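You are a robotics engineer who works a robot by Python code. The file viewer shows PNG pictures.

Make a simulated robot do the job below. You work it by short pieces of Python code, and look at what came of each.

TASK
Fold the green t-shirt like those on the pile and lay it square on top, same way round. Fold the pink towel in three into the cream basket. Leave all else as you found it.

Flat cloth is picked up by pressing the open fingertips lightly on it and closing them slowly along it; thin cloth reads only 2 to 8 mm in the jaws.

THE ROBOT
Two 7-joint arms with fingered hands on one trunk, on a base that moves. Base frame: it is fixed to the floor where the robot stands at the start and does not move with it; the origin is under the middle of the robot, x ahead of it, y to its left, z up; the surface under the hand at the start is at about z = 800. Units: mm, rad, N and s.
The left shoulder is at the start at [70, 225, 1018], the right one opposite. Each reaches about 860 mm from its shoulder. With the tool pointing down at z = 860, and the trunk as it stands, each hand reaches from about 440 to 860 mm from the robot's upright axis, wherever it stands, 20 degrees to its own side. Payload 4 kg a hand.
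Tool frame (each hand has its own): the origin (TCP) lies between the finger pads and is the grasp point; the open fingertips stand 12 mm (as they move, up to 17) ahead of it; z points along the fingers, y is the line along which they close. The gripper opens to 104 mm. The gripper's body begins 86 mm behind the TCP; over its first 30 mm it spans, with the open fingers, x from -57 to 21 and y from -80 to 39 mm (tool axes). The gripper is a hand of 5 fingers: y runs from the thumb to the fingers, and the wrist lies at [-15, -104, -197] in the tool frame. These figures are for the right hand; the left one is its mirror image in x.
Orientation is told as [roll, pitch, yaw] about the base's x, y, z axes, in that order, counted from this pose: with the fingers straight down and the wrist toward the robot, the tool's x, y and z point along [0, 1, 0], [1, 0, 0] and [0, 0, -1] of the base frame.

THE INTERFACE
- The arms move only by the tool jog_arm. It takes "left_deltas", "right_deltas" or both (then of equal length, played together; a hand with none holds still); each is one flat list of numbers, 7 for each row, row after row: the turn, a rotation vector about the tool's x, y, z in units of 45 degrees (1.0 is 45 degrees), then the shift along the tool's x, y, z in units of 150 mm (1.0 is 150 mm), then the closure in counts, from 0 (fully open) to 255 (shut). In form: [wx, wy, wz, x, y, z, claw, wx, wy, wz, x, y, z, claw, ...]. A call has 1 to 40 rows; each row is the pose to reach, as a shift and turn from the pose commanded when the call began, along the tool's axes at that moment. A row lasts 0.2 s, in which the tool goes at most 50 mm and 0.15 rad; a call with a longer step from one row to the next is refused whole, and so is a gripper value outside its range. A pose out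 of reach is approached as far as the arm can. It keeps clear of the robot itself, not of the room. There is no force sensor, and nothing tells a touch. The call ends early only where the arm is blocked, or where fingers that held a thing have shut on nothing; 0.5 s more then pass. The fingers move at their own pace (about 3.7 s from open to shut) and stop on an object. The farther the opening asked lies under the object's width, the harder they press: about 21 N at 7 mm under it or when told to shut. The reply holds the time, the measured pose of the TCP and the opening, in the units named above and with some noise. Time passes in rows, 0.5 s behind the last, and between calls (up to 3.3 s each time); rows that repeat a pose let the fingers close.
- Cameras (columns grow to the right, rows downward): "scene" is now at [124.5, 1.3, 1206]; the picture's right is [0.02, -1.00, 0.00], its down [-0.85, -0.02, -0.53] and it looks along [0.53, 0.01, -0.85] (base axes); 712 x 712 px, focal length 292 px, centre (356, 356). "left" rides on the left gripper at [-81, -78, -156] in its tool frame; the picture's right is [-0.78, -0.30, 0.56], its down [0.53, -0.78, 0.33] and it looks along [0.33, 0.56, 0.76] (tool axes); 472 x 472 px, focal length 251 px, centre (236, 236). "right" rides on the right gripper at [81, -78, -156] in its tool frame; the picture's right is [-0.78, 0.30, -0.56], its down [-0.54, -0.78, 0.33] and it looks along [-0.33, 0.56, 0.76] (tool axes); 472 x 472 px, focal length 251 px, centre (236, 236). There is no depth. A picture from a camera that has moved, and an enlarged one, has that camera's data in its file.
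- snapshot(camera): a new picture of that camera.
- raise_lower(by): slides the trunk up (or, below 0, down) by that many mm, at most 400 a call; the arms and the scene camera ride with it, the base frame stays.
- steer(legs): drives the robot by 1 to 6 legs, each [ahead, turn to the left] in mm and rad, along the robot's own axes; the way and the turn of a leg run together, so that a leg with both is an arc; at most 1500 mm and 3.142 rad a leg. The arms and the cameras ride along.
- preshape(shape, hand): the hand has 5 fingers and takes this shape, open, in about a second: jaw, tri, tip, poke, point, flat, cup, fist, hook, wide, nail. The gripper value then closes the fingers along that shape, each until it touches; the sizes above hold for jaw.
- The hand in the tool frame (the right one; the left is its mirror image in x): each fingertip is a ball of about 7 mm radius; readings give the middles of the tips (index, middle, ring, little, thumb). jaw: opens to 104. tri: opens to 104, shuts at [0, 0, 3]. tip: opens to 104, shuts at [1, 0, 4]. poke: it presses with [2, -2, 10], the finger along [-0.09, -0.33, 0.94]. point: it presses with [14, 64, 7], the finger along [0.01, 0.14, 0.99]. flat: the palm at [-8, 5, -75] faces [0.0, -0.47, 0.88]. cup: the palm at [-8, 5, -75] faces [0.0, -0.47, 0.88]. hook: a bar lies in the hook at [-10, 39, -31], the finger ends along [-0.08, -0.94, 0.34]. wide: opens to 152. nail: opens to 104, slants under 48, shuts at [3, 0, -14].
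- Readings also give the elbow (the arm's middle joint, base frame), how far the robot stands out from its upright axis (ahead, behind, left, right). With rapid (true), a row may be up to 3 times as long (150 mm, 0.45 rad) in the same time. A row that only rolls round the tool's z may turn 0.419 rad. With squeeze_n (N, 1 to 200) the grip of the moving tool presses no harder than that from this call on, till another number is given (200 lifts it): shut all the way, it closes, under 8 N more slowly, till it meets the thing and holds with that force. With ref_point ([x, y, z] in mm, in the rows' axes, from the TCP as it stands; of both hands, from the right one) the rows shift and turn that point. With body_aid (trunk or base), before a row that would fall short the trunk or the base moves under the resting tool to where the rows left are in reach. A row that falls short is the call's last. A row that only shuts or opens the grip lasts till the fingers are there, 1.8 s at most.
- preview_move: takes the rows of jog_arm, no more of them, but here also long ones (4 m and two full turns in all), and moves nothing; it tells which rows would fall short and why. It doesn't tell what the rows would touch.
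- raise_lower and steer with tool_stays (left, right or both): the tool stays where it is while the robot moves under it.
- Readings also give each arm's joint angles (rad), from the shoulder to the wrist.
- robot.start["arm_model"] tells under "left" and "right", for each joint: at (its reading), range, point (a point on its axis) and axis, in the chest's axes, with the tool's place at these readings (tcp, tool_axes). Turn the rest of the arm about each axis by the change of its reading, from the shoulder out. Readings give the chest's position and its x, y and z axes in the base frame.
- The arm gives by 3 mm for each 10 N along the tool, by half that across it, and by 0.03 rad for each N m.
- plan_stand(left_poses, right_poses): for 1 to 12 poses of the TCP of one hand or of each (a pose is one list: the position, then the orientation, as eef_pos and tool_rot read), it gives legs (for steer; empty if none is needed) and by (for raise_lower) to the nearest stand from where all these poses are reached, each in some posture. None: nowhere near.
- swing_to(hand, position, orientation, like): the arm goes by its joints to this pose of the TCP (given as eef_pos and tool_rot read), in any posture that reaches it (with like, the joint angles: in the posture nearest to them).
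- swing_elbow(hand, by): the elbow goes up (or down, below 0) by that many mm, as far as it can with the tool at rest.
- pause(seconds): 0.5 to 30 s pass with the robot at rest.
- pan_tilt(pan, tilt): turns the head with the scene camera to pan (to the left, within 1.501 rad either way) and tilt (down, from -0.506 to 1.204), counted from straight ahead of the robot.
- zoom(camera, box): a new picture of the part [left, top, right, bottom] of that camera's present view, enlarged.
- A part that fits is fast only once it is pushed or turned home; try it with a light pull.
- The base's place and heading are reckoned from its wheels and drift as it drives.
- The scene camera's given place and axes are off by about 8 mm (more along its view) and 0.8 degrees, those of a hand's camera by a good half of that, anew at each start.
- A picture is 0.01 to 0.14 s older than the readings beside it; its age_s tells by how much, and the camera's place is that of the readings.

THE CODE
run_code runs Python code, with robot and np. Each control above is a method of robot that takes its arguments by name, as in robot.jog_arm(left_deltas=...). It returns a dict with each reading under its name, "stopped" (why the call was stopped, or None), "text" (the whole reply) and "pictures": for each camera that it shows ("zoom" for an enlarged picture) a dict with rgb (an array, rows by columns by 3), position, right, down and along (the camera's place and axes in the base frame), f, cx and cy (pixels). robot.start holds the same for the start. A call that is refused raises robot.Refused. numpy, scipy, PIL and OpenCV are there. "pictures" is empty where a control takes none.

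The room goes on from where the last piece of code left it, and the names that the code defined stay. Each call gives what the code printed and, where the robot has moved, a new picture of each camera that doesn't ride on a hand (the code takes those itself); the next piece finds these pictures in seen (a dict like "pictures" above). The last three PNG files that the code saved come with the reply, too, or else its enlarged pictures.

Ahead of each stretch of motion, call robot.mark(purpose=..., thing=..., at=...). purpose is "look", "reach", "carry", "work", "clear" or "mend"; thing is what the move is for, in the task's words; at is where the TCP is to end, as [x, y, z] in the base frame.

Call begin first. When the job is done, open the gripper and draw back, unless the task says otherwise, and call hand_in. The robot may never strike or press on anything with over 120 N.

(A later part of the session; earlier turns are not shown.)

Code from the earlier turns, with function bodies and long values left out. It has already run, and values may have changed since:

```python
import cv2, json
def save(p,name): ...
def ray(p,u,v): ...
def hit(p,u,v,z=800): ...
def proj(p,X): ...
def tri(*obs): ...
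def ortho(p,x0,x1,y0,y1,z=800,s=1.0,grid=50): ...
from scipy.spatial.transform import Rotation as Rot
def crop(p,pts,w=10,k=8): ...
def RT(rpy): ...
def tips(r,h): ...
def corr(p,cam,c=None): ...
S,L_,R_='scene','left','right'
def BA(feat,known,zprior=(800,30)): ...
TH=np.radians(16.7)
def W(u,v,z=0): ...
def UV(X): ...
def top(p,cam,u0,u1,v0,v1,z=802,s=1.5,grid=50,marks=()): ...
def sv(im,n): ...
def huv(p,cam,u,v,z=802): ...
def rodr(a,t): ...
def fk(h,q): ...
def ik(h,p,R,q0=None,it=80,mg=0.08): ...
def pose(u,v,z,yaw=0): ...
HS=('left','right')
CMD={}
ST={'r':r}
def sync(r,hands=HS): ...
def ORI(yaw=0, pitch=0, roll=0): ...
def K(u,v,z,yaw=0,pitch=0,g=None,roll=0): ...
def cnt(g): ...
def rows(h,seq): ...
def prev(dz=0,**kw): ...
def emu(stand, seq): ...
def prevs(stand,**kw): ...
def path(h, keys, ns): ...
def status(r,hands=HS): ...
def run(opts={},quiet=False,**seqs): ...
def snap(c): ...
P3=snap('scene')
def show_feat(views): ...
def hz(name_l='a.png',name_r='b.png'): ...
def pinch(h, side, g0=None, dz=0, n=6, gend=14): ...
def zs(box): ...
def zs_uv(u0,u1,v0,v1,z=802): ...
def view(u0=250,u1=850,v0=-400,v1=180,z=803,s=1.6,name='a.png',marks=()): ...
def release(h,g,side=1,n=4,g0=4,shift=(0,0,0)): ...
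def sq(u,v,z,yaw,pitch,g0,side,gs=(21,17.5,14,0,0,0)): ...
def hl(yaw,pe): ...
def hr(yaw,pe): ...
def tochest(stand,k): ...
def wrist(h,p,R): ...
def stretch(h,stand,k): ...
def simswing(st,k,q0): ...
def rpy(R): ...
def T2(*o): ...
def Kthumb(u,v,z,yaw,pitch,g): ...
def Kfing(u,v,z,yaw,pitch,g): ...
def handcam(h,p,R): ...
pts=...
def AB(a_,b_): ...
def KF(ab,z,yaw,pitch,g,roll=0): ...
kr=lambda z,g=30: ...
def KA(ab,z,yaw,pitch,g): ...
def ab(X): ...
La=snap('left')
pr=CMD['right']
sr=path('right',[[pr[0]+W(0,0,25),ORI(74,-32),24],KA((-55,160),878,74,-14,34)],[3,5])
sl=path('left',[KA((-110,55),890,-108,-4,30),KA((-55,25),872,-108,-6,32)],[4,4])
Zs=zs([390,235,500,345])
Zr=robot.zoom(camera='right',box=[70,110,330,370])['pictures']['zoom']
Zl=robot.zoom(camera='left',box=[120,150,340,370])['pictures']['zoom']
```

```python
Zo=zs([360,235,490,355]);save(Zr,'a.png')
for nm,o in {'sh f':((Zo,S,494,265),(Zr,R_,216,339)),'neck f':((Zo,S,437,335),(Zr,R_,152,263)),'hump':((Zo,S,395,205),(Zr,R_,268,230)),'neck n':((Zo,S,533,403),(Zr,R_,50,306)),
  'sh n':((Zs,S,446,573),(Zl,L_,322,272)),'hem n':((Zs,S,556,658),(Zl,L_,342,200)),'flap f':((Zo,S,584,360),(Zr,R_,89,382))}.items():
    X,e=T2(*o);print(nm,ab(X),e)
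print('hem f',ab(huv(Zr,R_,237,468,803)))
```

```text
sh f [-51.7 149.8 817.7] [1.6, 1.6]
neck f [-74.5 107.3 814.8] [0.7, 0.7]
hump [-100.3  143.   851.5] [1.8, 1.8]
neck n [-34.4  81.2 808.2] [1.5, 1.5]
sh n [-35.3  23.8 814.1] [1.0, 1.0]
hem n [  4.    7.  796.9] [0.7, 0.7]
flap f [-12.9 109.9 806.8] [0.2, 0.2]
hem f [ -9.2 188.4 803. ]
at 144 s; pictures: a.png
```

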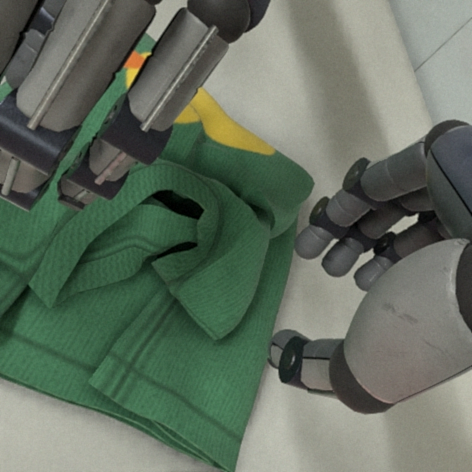

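```python
th=AB(-49,134)
sr=path('right',[Kthumb(*th,845,56,-26,36),Kthumb(*th,816,52,-28,36)],[4,3])
sl=path('left',[KA((-100,18),868,-106,-14,32),KA((-105,18),866,-106,-14,32)],[4,3])
r=run(left=sl,right=sr);hz(None,'a.png')
k=CMD['right'];y=k[1][:,1]
r=run(right=[[k[0]+y*(36-max(g,6))*0.1,k[1],g] for g in (32,28,24,20,16,12.5,0,0,0)]);hz(None,'b.png')
save(zs([390,235,500,345]),'c.png')
```

```text
left uvz [ 478.8 -251.3  865.7] err [ 0.1 -0.1 -0.3] rot err deg [ 0.1 -0.1 -0.1] gap 32.9
   tips [ 467.6 -272.2  867.2] [ 482.8 -275.9  867.7] [ 499.3 -280.8  870.5] [ 484.5 -229.6  856.8] q [1.2, 0.35, -1.34, 1.56, 1.64, -0.86, -0.55]
right uvz [ 584.8 -323.7  830.2] err [ 0.  -0.2 -0.4] rot err deg [-0.2  0.2 -0.1] gap 36.8
   tips [ 595.5 -301.   838.1] [ 608.2 -311.8  838.4] [ 621.5 -323.1  842.8] [ 572.  -340.7  816.3] q [0.96, 0.76, -1.08, 1.32, 2.16, -0.8, -1.21]
right uvz [ 586.5 -322.3  831.7] err [ 0.1 -0.9 -0.3] rot err deg [-0.3  0.2  0.1] gap 5.8
   tips [ 587.6 -309.6  832.2] [ 601.3 -320.8  833.4] [ 612.3 -335.1  834.4] [ 582.6 -323.8  829. ] q [0.96, 0.76, -1.08, 1.32, 2.15, -0.8, -1.2]
at 148 s; pictures: scene, a.png, b.png, c.png
```

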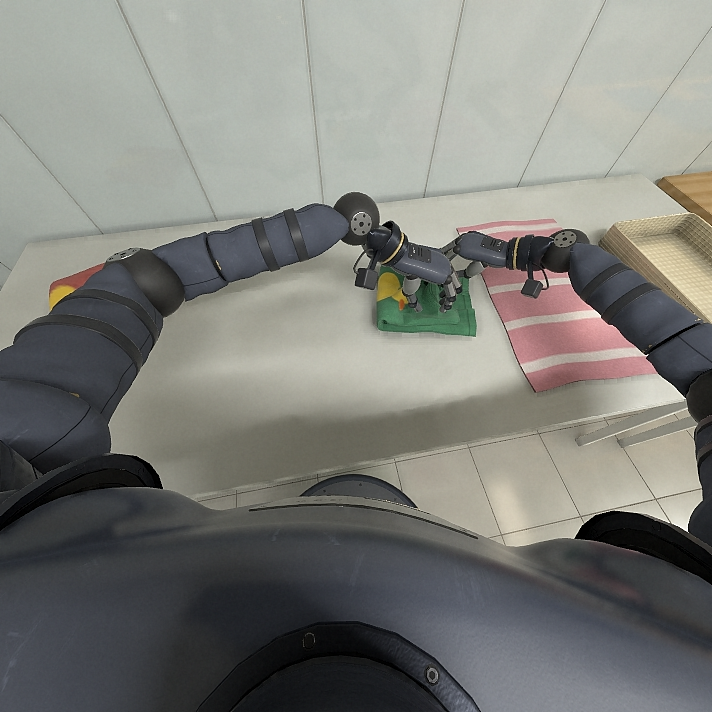

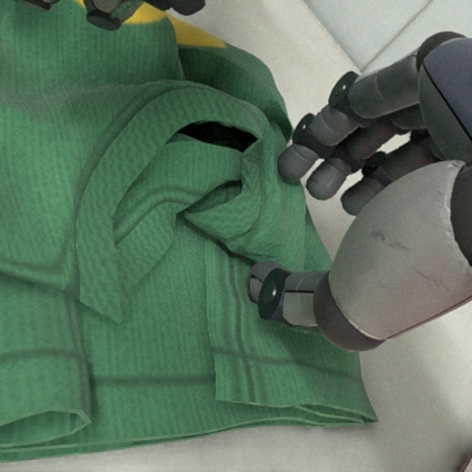

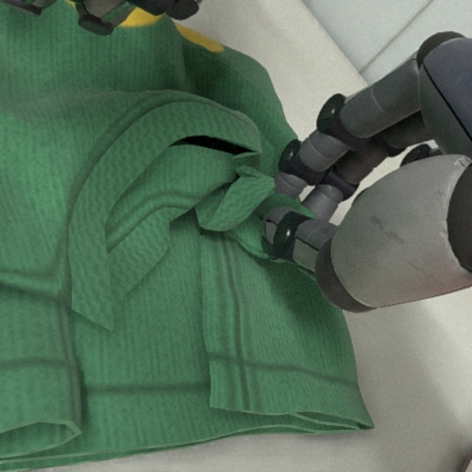

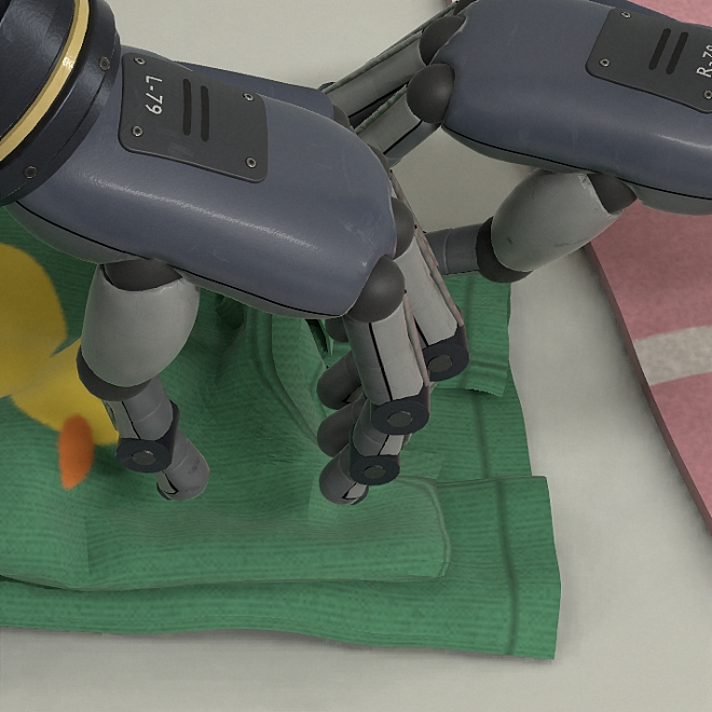

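```python
print(ab(UV(CMD['right'][0])))
sr=path('right',[KA((-66,149),852,64,-26,0),KA((-46,160),850,84,-24,0)],[3,4])
r=run(right=sr)
Zs=zs([360,235,500,355]);save(Zs,'c.png');Zr=robot.zoom(camera='right',box=[20,90,330,400])['pictures']['zoom'];save(Zr,'b.png');Zl=snap('left');save(Zl,'a.png')
```

```text
[-71.3 142.2 832. ]
right uvz [ 595.4 -351.9  850.2] err [-0.3 -1.   0.2] rot err deg [ 0.2 -0.1  0.2] gap 4.8
   tips [ 591.1 -339.8  851. ] [ 607.1 -344.2  851. ] [ 623.8 -349.2  852.3] [ 592.8 -355.4  847.8] q [1.28, 0.31, -1.1, 0.31, 2.16, -1.69, -1.81]
at 150 s; pictures: scene, c.png, b.png, a.png
```

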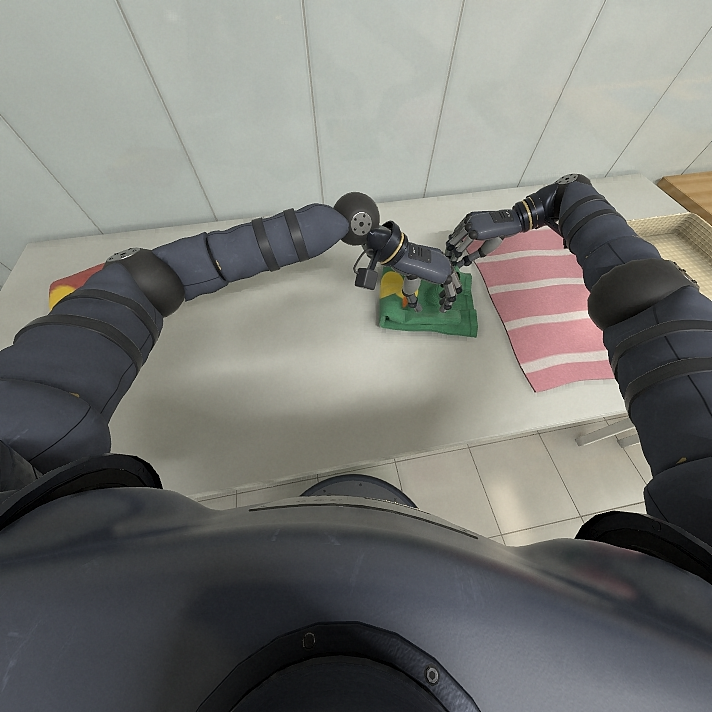

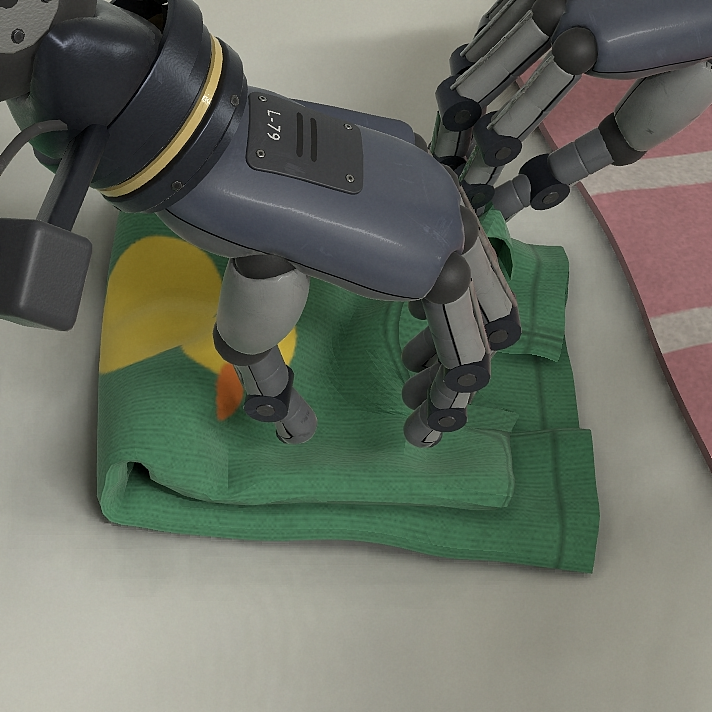

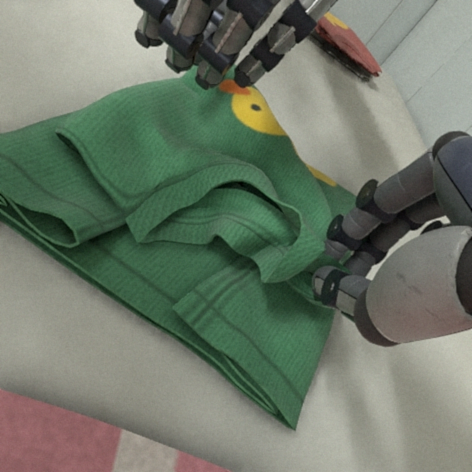

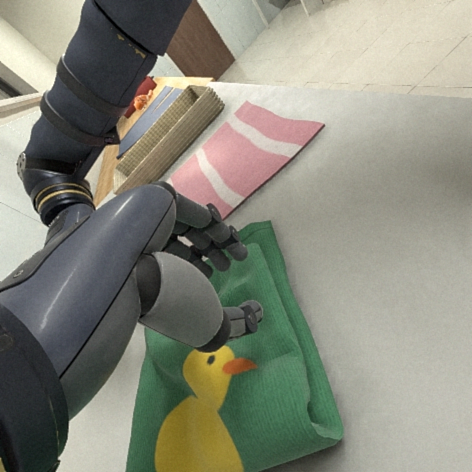

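```python
for nm,o in {'sh n':((Zs,S,508,505),(Zr,R_,57,131)),'neck n':((Zs,S,517,412),(Zr,R_,140,243)),'junction':((Zs,S,503,432),(Zr,R_,125,220)),'neck f':((Zs,S,513,262),(Zr,R_,264,282)),
  'flap n':((Zs,S,591,429),(Zr,R_,77,243)),'hem f':((Zs,S,568,247),(Zr,R_,296,430)),'hem n':((Zs,S,594,572),(Zl,L_,271,221)),'fold n':((Zs,S,105,515),(Zl,L_,342,438))}.items():
    X,e=T2(*o);print(nm,ab(X),e)
```

```text
sh n [-36.2  18.1 820.5] [1.4, 1.4]
neck n [-25.3  78.3 808.6] [0.9, 0.9]
junction [-31.6  65.8 808.5] [0.3, 0.3]
neck f [-31.1 135.9 835.3] [2.5, 2.5]
flap n [  1.9  65.  817.4] [1.0, 1.0]
hem f [  4.4 185.2 807. ] [1.8, 1.8]
hem n [  6.    4.7 797.8] [0.1, 0.1]
fold n [-198.1    5.9  800. ] [1.1, 1.1]
at 150 s; pictures: none, as the robot has not moved
```

```python
sl=path('left',[KA((-52,28),850,-108,0,34),KA((-47,28),821,-108,5,34)],[3,3])
u_,v_=AB(-47,28)
sl+=sq(u_,v_,821,-108,5,34,-0.3,gs=(30,26,22,18,14,0,0,0))[1:]
r=run(left=sl)
hz('a.png',None);Zr=robot.zoom(camera='right',box=[0,90,310,400])['pictures']['zoom'];save(Zr,'b.png');Zs=zs([360,235,500,355]);save(Zs,'c.png')
```

```text
left uvz [ 471.6 -305.1  820.6] err [-0.1  0.2 -0.4] rot err deg [ 0.2 -0.  -0.1] gap 7.1
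   tips [ 461.5 -313.6  815.8] [ 479.8 -316.7  817.7] [ 496.8 -319.2  819.8] [ 470.7 -302.3  820.9] q [1.32, 0.02, -1.5, 1.22, 1.55, -1.04, -0.47]
at 155 s; pictures: scene, a.png, b.png, c.png
```

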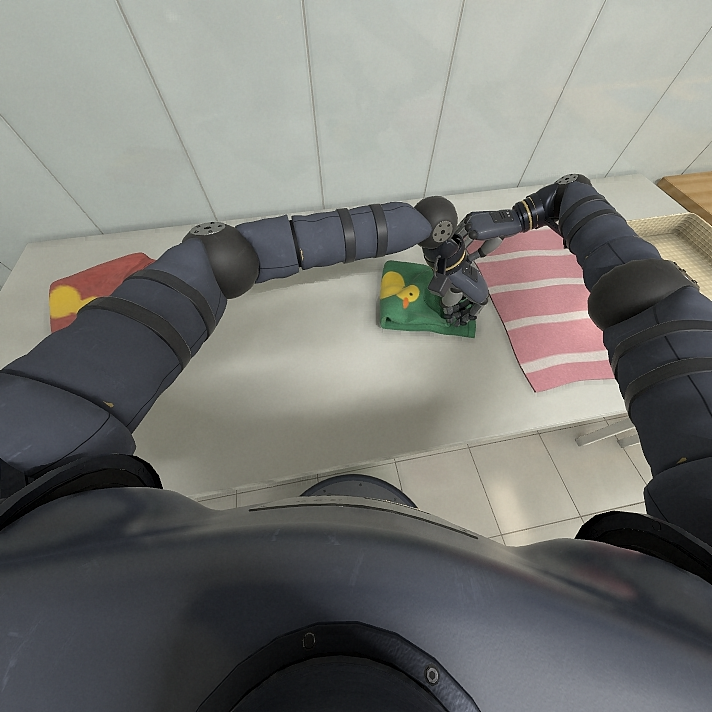

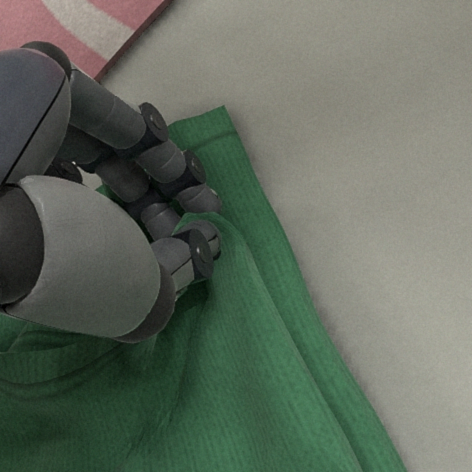

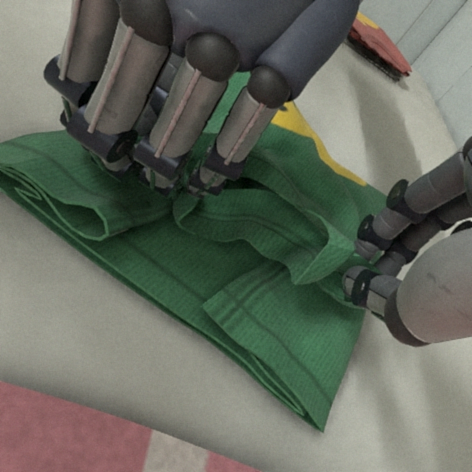

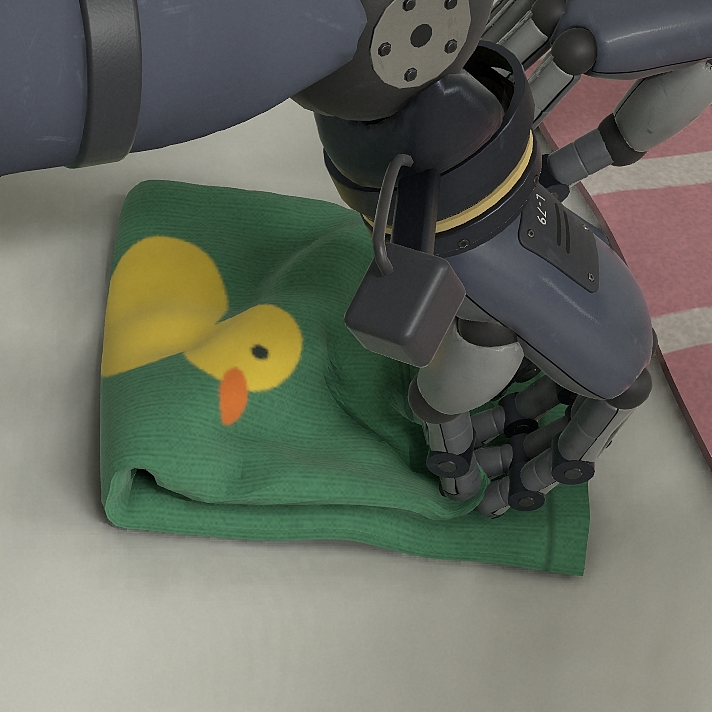

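```python
robot.mark(purpose='work',thing='green t-shirt, lay the collar on the hem',at=[float(x) for x in W(*AB(-24,24),832)])
sl=path('left',[KA((-50,26),850,-108,6,0),KA((-42,24),885,-108,8,0),KA((-26,23),862,-108,12,0),KA((-21,23),834,-108,14,0)],[3,3,3,3])
sr=path('right',[KA((-52,161),866,82,-22,0),KA((-52,163),887,80,-22,0),KA((-38,164),864,78,-22,0),KA((-33,164),836,78,-22,0)],[3,3,3,3])
r=run(left=sl,right=sr)
Zl=snap('left');save(Zl,'a.png');Zr=robot.zoom(camera='right',box=[0,90,310,400])['pictures']['zoom'];save(Zr,'b.png');Zs=zs([360,235,500,355]);save(Zs,'c.png')
```

```text
left uvz [ 457.8 -332.6  833.4] err [ 0.2  0.  -0.6] rot err deg [-0.  -0.1  0. ] gap 3.0
   tips [ 449.6 -340.   825.6] [ 467.  -341.6  828.9] [ 482.8 -344.2  832.6] [ 458.  -330.   833.6] q [1.4, -0.17, -1.54, 1.04, 1.55, -1.17, -0.42]
right uvz [ 595.8 -364.4  835.4] err [ 0.4  0.2 -0.6] rot err deg [0.2 0.  0.2] gap 4.8
   tips [ 592.8 -351.8  835.9] [ 608.3 -357.9  835.9] [ 623.9 -366.9  836.9] [ 592.9 -367.7  833.1] q [1.23, 0.43, -1.12, 0.53, 2.19, -1.53, -1.69]
at 158 s; pictures: scene, a.png, b.png, c.png
```

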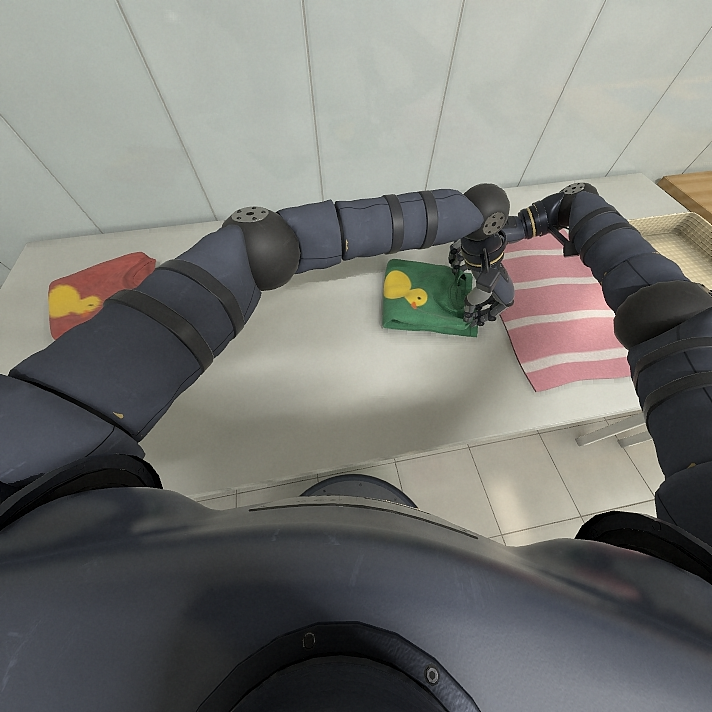

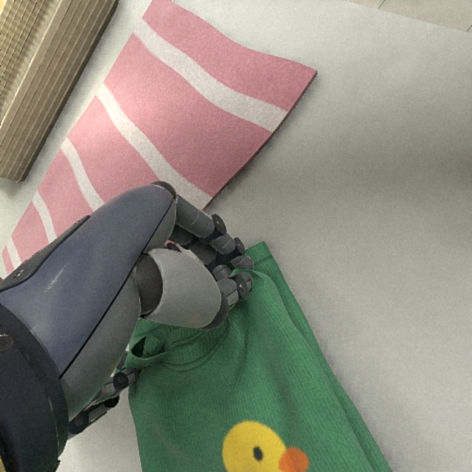

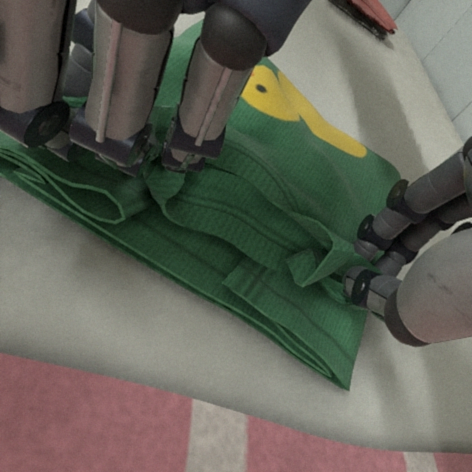

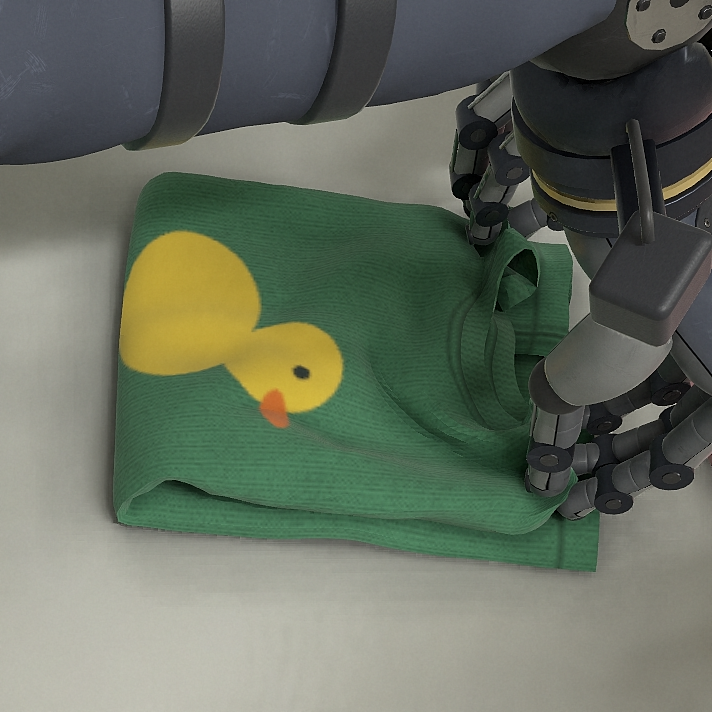

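```python
robot.mark(purpose='clear',thing='green t-shirt, shoulders',at=[float(x) for x in W(*AB(-150,80),890)])
sl=path('left',[KA((-22,20),832,-108,6,26),KA((-8,18),831,-108,-6,26),KA((26,16),831,-108,-10,24),KA((26,20),872,-108,-10,24),KA((-140,70),892,-108,-6,34)],[4,2,2,2,5])
sr=path('right',[KA((-40,167),834,76,-8,30),KA((-26,168),832,74,6,30),KA((16,168),831,72,10,26),KA((30,160),868,72,4,26),KA((10,110),885,72,-6,30)],[4,2,2,2,5])
r=run(left=sl,right=sr)
Zl=snap('left');save(Zl,'a.png');Zr=robot.zoom(camera='right',box=[40,60,340,360])['pictures']['zoom'];save(Zr,'b.png');Zs=zs([360,235,500,355]);save(Zs,'c.png')
```

```text
Traceback (most recent call last):
  File "code84", line 5, in <module>
    r=run(left=sl,right=sr)
  File "code12", line 22, in run
    r=robot.jog_arm(**a,**opts)
Refused: row 15 steps farther than a row can; nothing moved
at 158 s; pictures: scene
```

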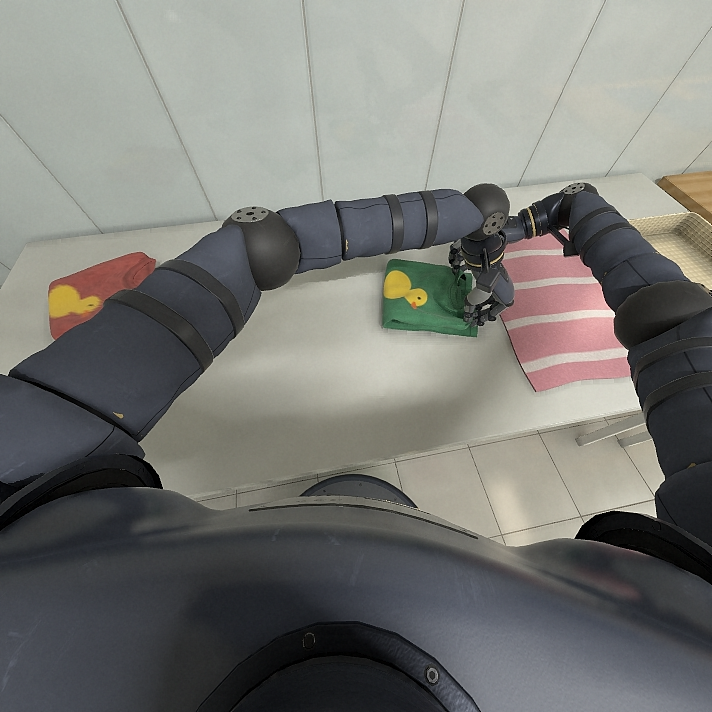

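```python
sl=path('left',[KA((-22,20),832,-108,6,26),KA((-8,18),831,-108,-6,26),KA((26,16),831,-108,-10,24),KA((26,20),872,-108,-10,24),KA((-170,75),892,-108,-6,34)],[4,2,2,2,8])
sr=path('right',[KA((-40,167),834,76,-8,30),KA((-26,168),832,74,6,30),KA((16,168),831,72,10,26),KA((30,160),868,72,4,26),KA((20,100),880,72,-6,30)],[4,2,2,2,8])
r=run(left=sl,right=sr)
Zl=snap('left');save(Zl,'a.png');Zr=robot.zoom(camera='right',box=[60,60,360,360])['pictures']['zoom'];save(Zr,'b.png');Zs=zs([360,235,500,355]);save(Zs,'c.png')
```

```text
left uvz [ 553.2 -205.7  891.6] err [ 0.3  1.1 -0.4] rot err deg [-0.1  0.  -0. ] gap 31.5
   tips [ 539.8 -226.4  890. ] [ 556.2 -232.5  889.8] [ 571.9 -237.1  894. ] [ 562.  -182.9  886.2] q [1.37, 0.38, -1.39, 1.36, 1.85, -1.04, -0.75]
right uvz [ 518.6 -395.7  880.3] err [ 0.3 -0.4  0.3] rot err deg [0.1 0.2 0.2] gap 29.4
   tips [ 519.4 -372.8  878.9] [ 534.5 -377.9  878.4] [ 551.7 -383.6  882.8] [ 512.2 -416.5  874.9] q [1.26, 0.84, -1.23, 1.28, 2.05, -1.32, -1.22]
at 163 s; pictures: scene, a.png, b.png, c.png
```

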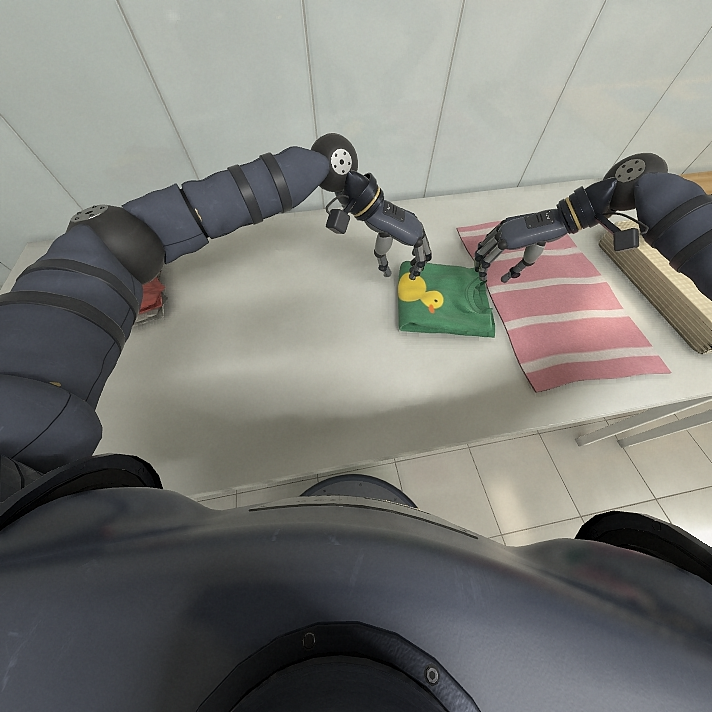

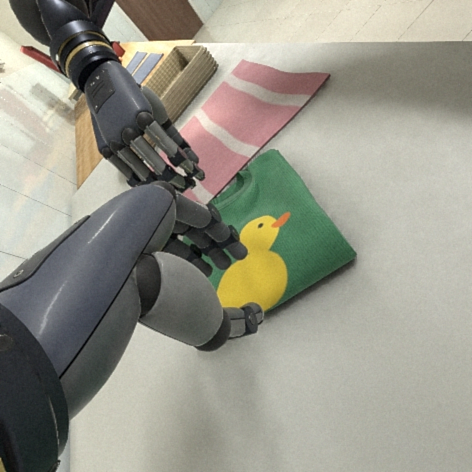

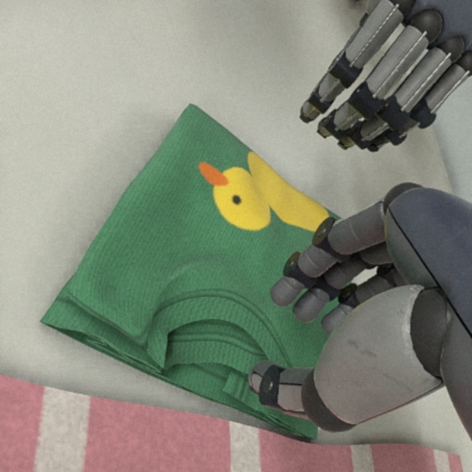

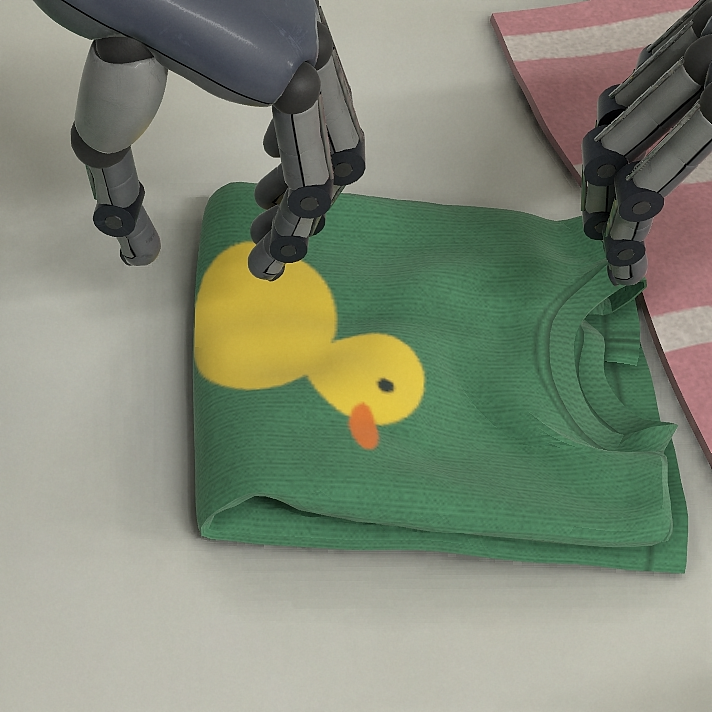

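```python
Q={}
for nm,o in {'hem n':((Zs,S,685,573),(Zr,R_,40,320)),'neck n':((Zs,S,677,423),(Zr,R_,160,368)),'fold n':((Zs,S,201,535),(Zl,L_,357,257)),'fold n top':((Zs,S,258,496),(Zr,R_,190,103)),
  'eye':((Zs,S,385,385),(Zr,R_,236,199),(Zl,L_,262,226)),'flap f':((Zs,S,638,365),(Zr,R_,225,391))}.items():
    Q[nm],e=T2(*o);print(nm,Q[nm],e)
Q['hem f']=huv(Zr,R_,316,437,804);print(Q['hem f'])
p=view(400,720,-470,-150,s=2.5,z=812,name='c.png')
sv(top(snap('right'),R_,400,660,-470,-290,z=805,s=3),'b.png')
sv(top(P3,S,520,840,250,570,z=835,s=2.5),'a.png')
```

```text
hem n [ 422.  -384.5  803.3] [0.9, 0.9]
neck n [ 483.5 -402.5  818.9] [0.8, 0.8]
fold n [ 477.9 -196.1  800. ] [0.3, 0.3]
fold n top [ 470.7 -212.6  835.2] [1.7, 1.7]
eye [ 516.1 -280.1  833.1] [1.0, 0.7, 1.0]
flap f [ 527.2 -407.3  808.3] [1.1, 1.1]
[ 603.4 -427.6  804. ]
at 163 s; pictures: c.png, b.png, a.png
```

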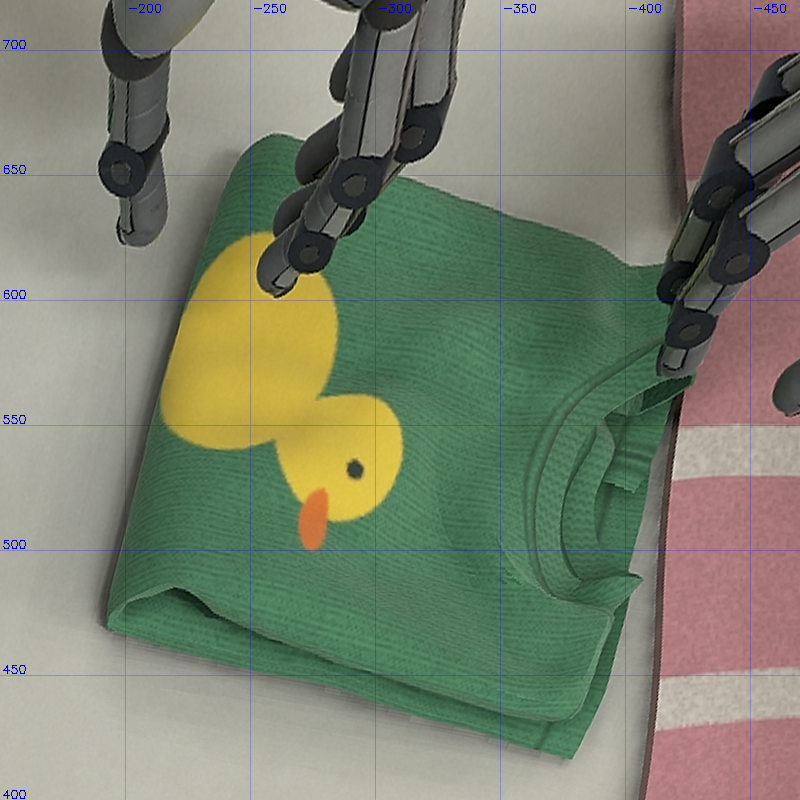

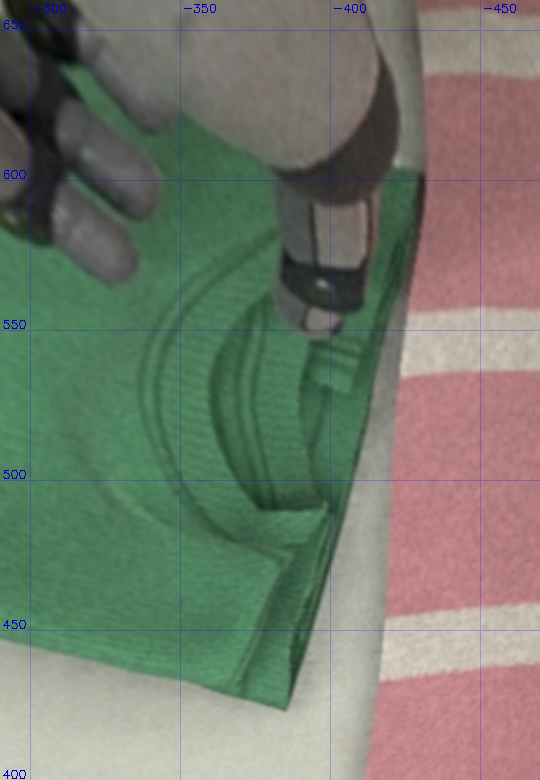

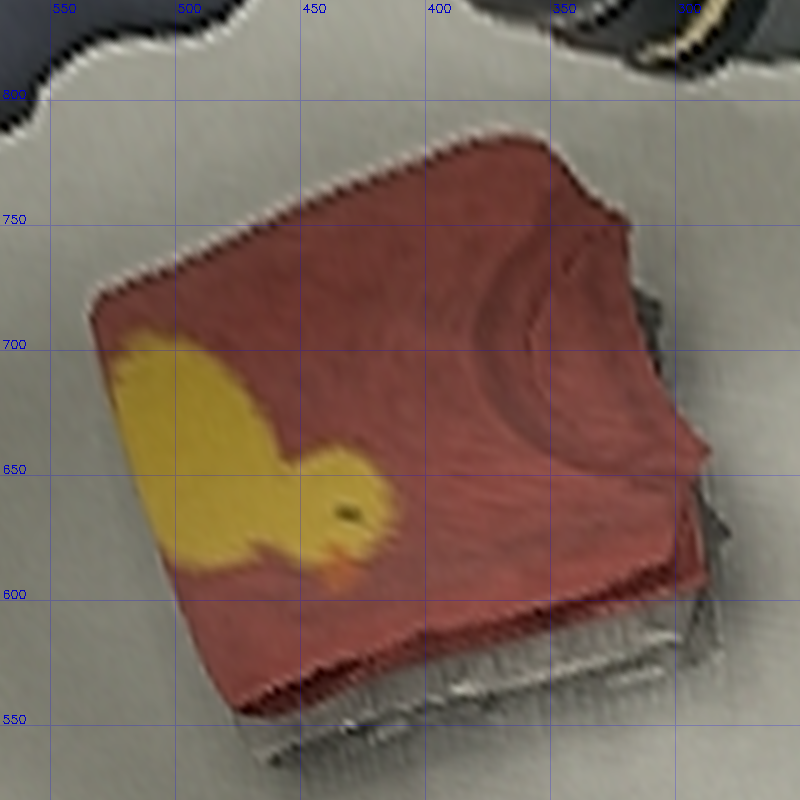

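```python
def stand_now():
    r=ST['r'];x,y,hd=r['robot x, y, heading'];o=UV(np.array([x,y,0.]));return (o[0],o[1],np.degrees(hd-TH),r['chest position'][2])
def spheres(h,k,q,st):
    g=max(k[2] or 0,0);m=1 if h=='right' else -1
    Sp=[(-14,10+g/2,-5,18),(-18,12+g*.35,-45,34),(-18,2,-90,42),(-18,-35,-120,42),(-15,-70,-155,42),(-15,-104,-197,50),(0,-18-g/2,-30,14),(5,-48,-72,26),(87,-88,-170,32),(45,-85,-166,14)]
    out=[np.r_[k[0]+k[1]@np.array([m*s[0],s[1],s[2]]),s[3]] for s in Sp]
    x,R,P,A=fk(h,q);Rz=Rot.from_euler('z',TH+np.radians(st[2])).as_matrix();o=W(st[0],st[1],st[3])
    for t in np.linspace(0,.85,7): out.append(np.r_[Rz@(P[3]+(P[5]-P[3])*t)+o,50])
    return np.array(out)
def clear(st=None,**seqs):
    st=st or stand_now();n=len(next(iter(seqs.values())));q={h:np.array(ST['r'][h+'_joint angles']) for h in HS};res=[];lo=1e9;um=-1e9
    for i in range(n):
        Sx={}
        for h in HS:
            k=seqs[h][i] if h in seqs else CMD[h]
            q[h],e=ik(h,*tochest(st,k),q[h],it=30,mg=0.0);Sx[h]=spheres(h,k,q[h],st)
            lo=min(lo,(Sx[h][3:,2]-Sx[h][3:,3]).min());um=max(um,(UV(Sx[h][:,:3].T)[0]+Sx[h][:,3]).max())
        D=np.linalg.norm(Sx['left'][:,None,:3]-Sx['right'][None,:,:3],axis=2)-Sx['left'][:,None,3]-Sx['right'][None,:,3]
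        res.append((int(D.min()),)+tuple(int(j) for j in np.unravel_index(D.argmin(),D.shape)))
    print('clearance',[x[0] for x in res],'worst',min(res),'lowest body',int(lo),'max u',int(um))
pts['hem n']=np.array([422,-384.5,803.]);an=np.radians(-14.3);b=np.array([np.cos(an),np.sin(an),0]);a=np.array([b[1],-b[0],0]);YP=-14.3
sl=path('left',[KA((-165,-10),890,-62,-8,32),KA((-112,5),868,-22,-9,32),KA((-108,17),842,YP,-9,32)],[7,6,4])
sr=path('right',[KA((-10,170),885,32,2,32),KA((-90,175),872,-8,8,32),KA((-114,169),846,YP,9,32)],[7,6,4])
clear(left=sl,right=sr);print(prev(0,left=sl,right=sr).split('\n')[0])
```

```text
clearance [95, 109, 126, 142, 155, 140, 124, 103, 79, 59, 52, 59, 62, 53, 45, 38, 33] worst (33, 8, 13) lowest body 852 max u 675
every row is in reach
at 163 s; pictures: scene
```

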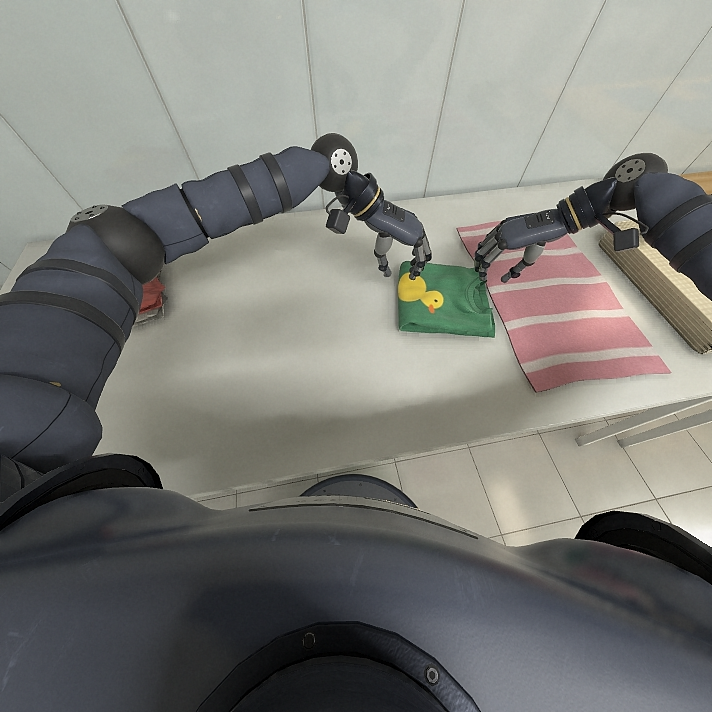

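```python
def KP(ab_,z,dyaw,pitch,g,o=(613,283),an=18.8):
    t=np.radians(an);return K(o[0]+ab_[0]*np.sin(t)+ab_[1]*np.cos(t),o[1]-ab_[0]*np.cos(t)+ab_[1]*np.sin(t),z,an+dyaw,pitch,g)
for dl,dr in ((0,0),(-12,0),(-12,10),(-18,0)):
    print('---',dl,dr)
    sl=path('left',[KA((-165,-10),890,-62,-8,32),KA((-108,31),815,YP+dl,-9,10)],[4,4]);sr=path('right',[KA((-10,170),885,32,2,32),KA((-114,155),815,YP+dr,9,10)],[4,4])
    clear(left=sl,right=sr)
    for st in [(35,210,35,1113),(35,300,25,1113),(35,300,35,1160),(35,360,20,1160)]:
        kl=KP((-108,31),850,dl,-9,10);kr_=KP((-114,155),850,dr,9,10)
        print(st,int(stretch('left',st,kl)),int(stretch('right',st,kr_)),end=' ');clear(st,left=[kl]*2,right=[kr_]*2)
```

```text
--- 0 0
clearance [106, 135, 151, 124, 92, 59, 47, 25] worst (25, 1, 7) lowest body 827 max u 656
(35, 210, 35, 1113) 524 555 clearance [23, 23] worst (23, 8, 13) lowest body 862 max u 785
(35, 300, 25, 1113) 508 545 clearance [12, 12] worst (12, 8, 13) lowest body 862 max u 785
(35, 300, 35, 1160) 552 513 clearance [25, 25] worst (25, 1, 7) lowest body 862 max u 785
(35, 360, 20, 1160) 523 543 clearance [14, 14] worst (14, 8, 13) lowest body 862 max u 785
--- -12 0
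clearance [106, 135, 151, 124, 91, 58, 45, 22] worst (22, 1, 7) lowest body 827 max u 656
(35, 210, 35, 1113) 518 555 clearance [22, 22] worst (22, 1, 7) lowest body 862 max u 785
(35, 300, 25, 1113) 497 545 clearance [22, 22] worst (22, 1, 7) lowest body 862 max u 785
(35, 300, 35, 1160) 542 513 clearance [22, 22] worst (22, 1, 7) lowest body 862 max u 785
(35, 360, 20, 1160) 509 543 clearance [22, 22] worst (22, 1, 7) lowest body 862 max u 785
--- -12 10
clearance [106, 135, 151, 124, 94, 60, 40, 22] worst (22, 1, 7) lowest body 827 max u 658
(35, 210, 35, 1113) 518 555 clearance [22, 22] worst (22, 1, 7) lowest body 862 max u 787
(35, 300, 25, 1113) 497 546 clearance [22, 22] worst (22, 1, 7) lowest body 862 max u 787
(35, 300, 35, 1160) 542 514 clearance [22, 22] worst (22, 1, 7) lowest body 862 max u 787
(35, 360, 20, 1160) 509 545 clearance [22, 22] worst (22, 1, 7) lowest body 862 max u 787
--- -18 0
clearance [106, 135, 151, 124, 91, 58, 44, 20] worst (20, 1, 7) lowest body 827 max u 656
(35, 210, 35, 1113) 518 555 clearance [20, 20] worst (20, 1, 7) lowest body 862 max u 785
(35, 300, 25, 1113) 494 545 clearance [20, 20] worst (20, 1, 7) lowest body 862 max u 785
(35, 300, 35, 1160) 539 513 clearance [20, 20] worst (20, 1, 7) lowest body 862 max u 785
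(35, 360, 20, 1160) 504 543 clearance [20, 20] worst (20, 1, 7) lowest body 862 max u 785
at 163 s; pictures: none, as the robot has not moved
```

```python
robot.mark(purpose='reach',thing='folded green t-shirt, both sides',at=[float(x) for x in W(*AB(-108,17),812)])
sl=path('left',[KA((-165,-10),890,-64,-8,32),KA((-112,8),868,-28,-9,32),KA((-107,17),848,YP-10,-9,32)],[7,6,3])
sr=path('right',[KA((-10,170),885,32,2,32),KA((-90,175),875,-8,8,32),KA((-114,169),852,YP,9,32)],[7,6,3])
clear(left=sl,right=sr);r=run(left=sl,right=sr)
def topab(p,cam,z,a0=-230,a1=30,b0=-40,b1=230,s=2,marks=()):
    p=corr(p,cam);A_,B_=np.meshgrid(a0+(np.arange(int((a1-a0)*s))+.5)/s,b1-(np.arange(int((b1-b0)*s))+.5)/s)
    X=pts['hem n'][None,:]+A_.ravel()[:,None]*a+B_.ravel()[:,None]*b;P_=W(X[:,0],X[:,1],np.full(len(X),z)).T
    uv=(proj(p,P_)-.5).astype(np.float32);im=cv2.remap(np.ascontiguousarray(p['rgb']).astype(np.uint8),uv[:,0].reshape(A_.shape),uv[:,1].reshape(A_.shape),cv2.INTER_CUBIC);ov=im.copy()
    for x in range(-400,400,20):
        cv2.line(ov,(int((x-a0)*s),0),(int((x-a0)*s),9999),(0,0,255),1);cv2.line(ov,(0,int((b1-x)*s)),(9999,int((b1-x)*s)),(0,0,255),1)
    im=cv2.addWeighted(im,.82,ov,.18,0)
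    for x in range(-400,400,20):
        cv2.putText(im,str(x),(int((x-a0)*s)+1,10),0,.33,(0,0,200),1);cv2.putText(im,str(x),(1,int((b1-x)*s)-2),0,.33,(0,0,200),1)
    return im
La=snap('left');Ra=snap('right');sv(np.hstack([topab(La,L_,806),topab(Ra,R_,812)]),'a.png');save(La,'b.png');save(Ra,'c.png')
```

```text
clearance [95, 109, 126, 142, 155, 140, 124, 103, 79, 60, 52, 58, 60, 55, 49, 43] worst (43, 1, 7) lowest body 858 max u 675
left uvz [ 464.4 -284.9  847.3] err [-0.5  0.1 -0.7] rot err deg [0.1 0.2 0.1] gap 30.8
   tips [ 483.6 -300.5  846.8] [ 490.9 -283.6  847.2] [ 497.4 -269.6  850.9] [ 442.6 -275.4  841.2] q [1.26, -0.01, -1.58, 1.7, 0.47, -1.6, 1.55]
right uvz [ 614.4 -315.7  852.3] err [0.5 0.1 0.3] rot err deg [ 0.2 -0.3  0.1] gap 30.8
   tips [ 637.4 -314.9  844.5] [ 632.  -330.2  844.9] [ 629.4 -348.3  848.1] [ 591.3 -311.2  852.9] q [1.49, 0.53, -1.63, 1.42, 1.12, -1.16, 0.96]
at 167 s; pictures: scene, a.png, b.png, c.png
```

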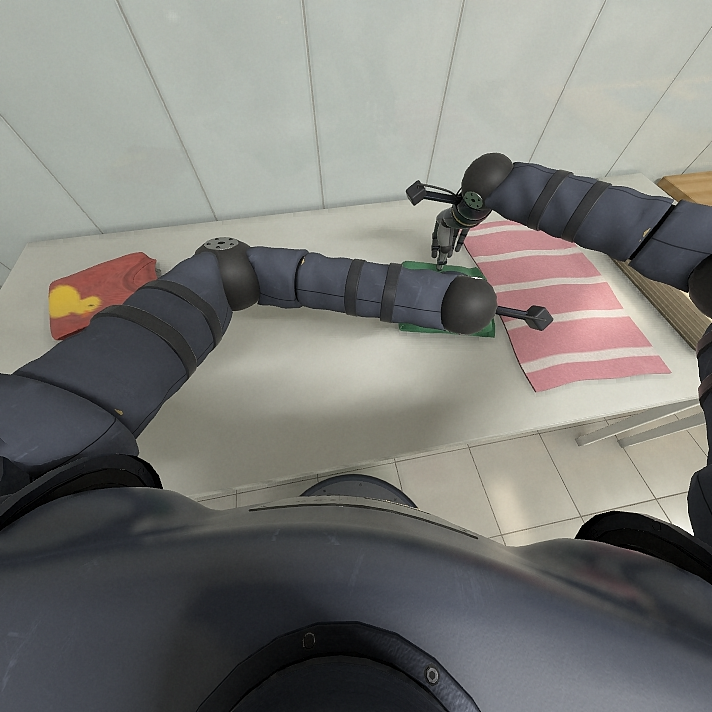

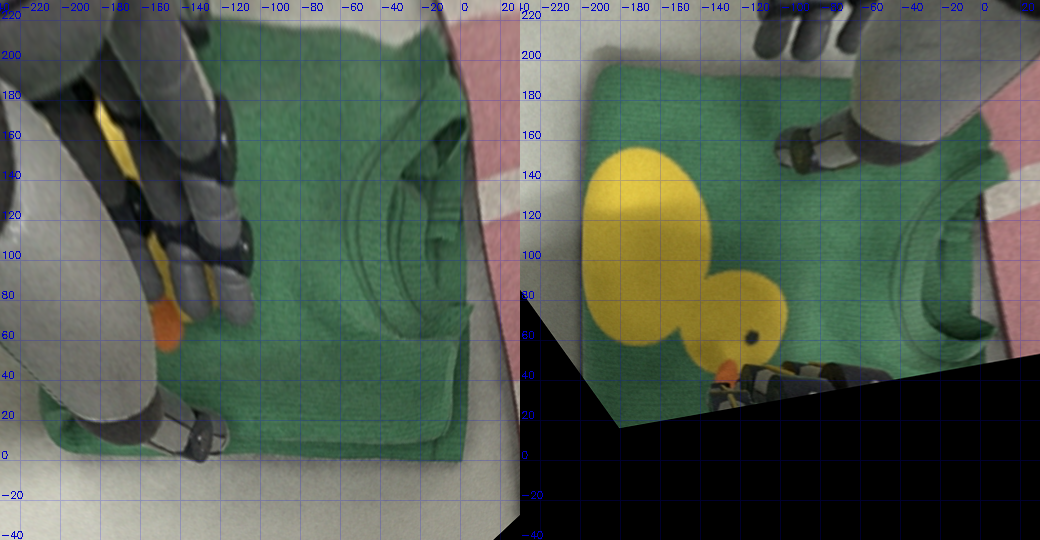

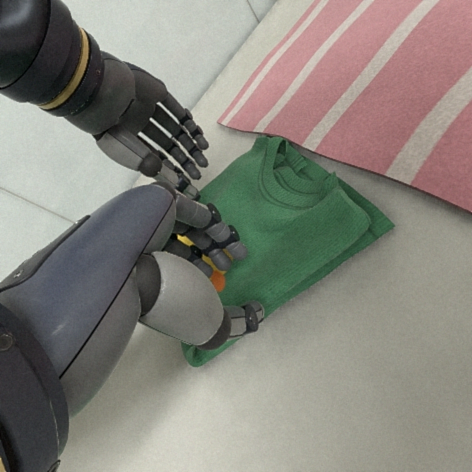

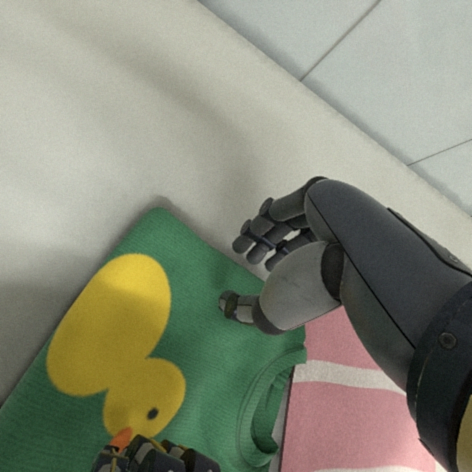

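```python
gs=(28,24,20,16,12.5,0,0,0)
ul,vl=AB(-107,18);ur,vr=AB(-114,174)
sl=path('left',[K(ul,vl,822,YP-10,-9,32),K(ul,vl,811,YP-10,-9,32)],[2,3])+sq(ul,vl,811,YP-10,-9,32,.8,gs)[1:]
sr=path('right',[K(ur,vr,823,YP,9,32),K(ur,vr,812,YP,9,32)],[2,3])+sq(ur,vr,812,YP,9,32,-.8,gs)[1:]
clear(left=sl,right=sr);r=run(left=sl,right=sr)
save(robot.zoom(camera='left',box=[130,100,410,380])['pictures']['zoom'],'a.png');save(robot.zoom(camera='right',box=[40,150,340,450])['pictures']['zoom'],'b.png')
```

```text
clearance [45, 45, 45, 45, 45, 44, 42, 40, 39, 37, 36, 36, 36] worst (36, 1, 7) lowest body 821 max u 677
left uvz [ 475.2 -290.2  815.8] err [-0.6 -0.5  4.8] rot err deg [-0.1 -0.4 -0. ] gap 13.6
   tips [ 485.4 -301.3  813.5] [ 491.3 -285.9  815.3] [ 497.1 -269.4  816.7] [ 470.9 -290.7  816.3] q [1.23, -0.01, -1.63, 1.63, 0.42, -1.51, 1.56]
right uvz [ 609.1 -314.2  815.4] err [0.8 0.2 3.4] rot err deg [ 0.3 -0.2  0.1] gap 9.0
   tips [ 621.2 -311.1  809.9] [ 616.6 -327.7  810.2] [ 609.5 -341.8  813. ] [ 604.4 -312.3  816.2] q [1.42, 0.52, -1.64, 1.41, 1.06, -1.11, 0.99]
at 171 s; pictures: scene, a.png, b.png
```

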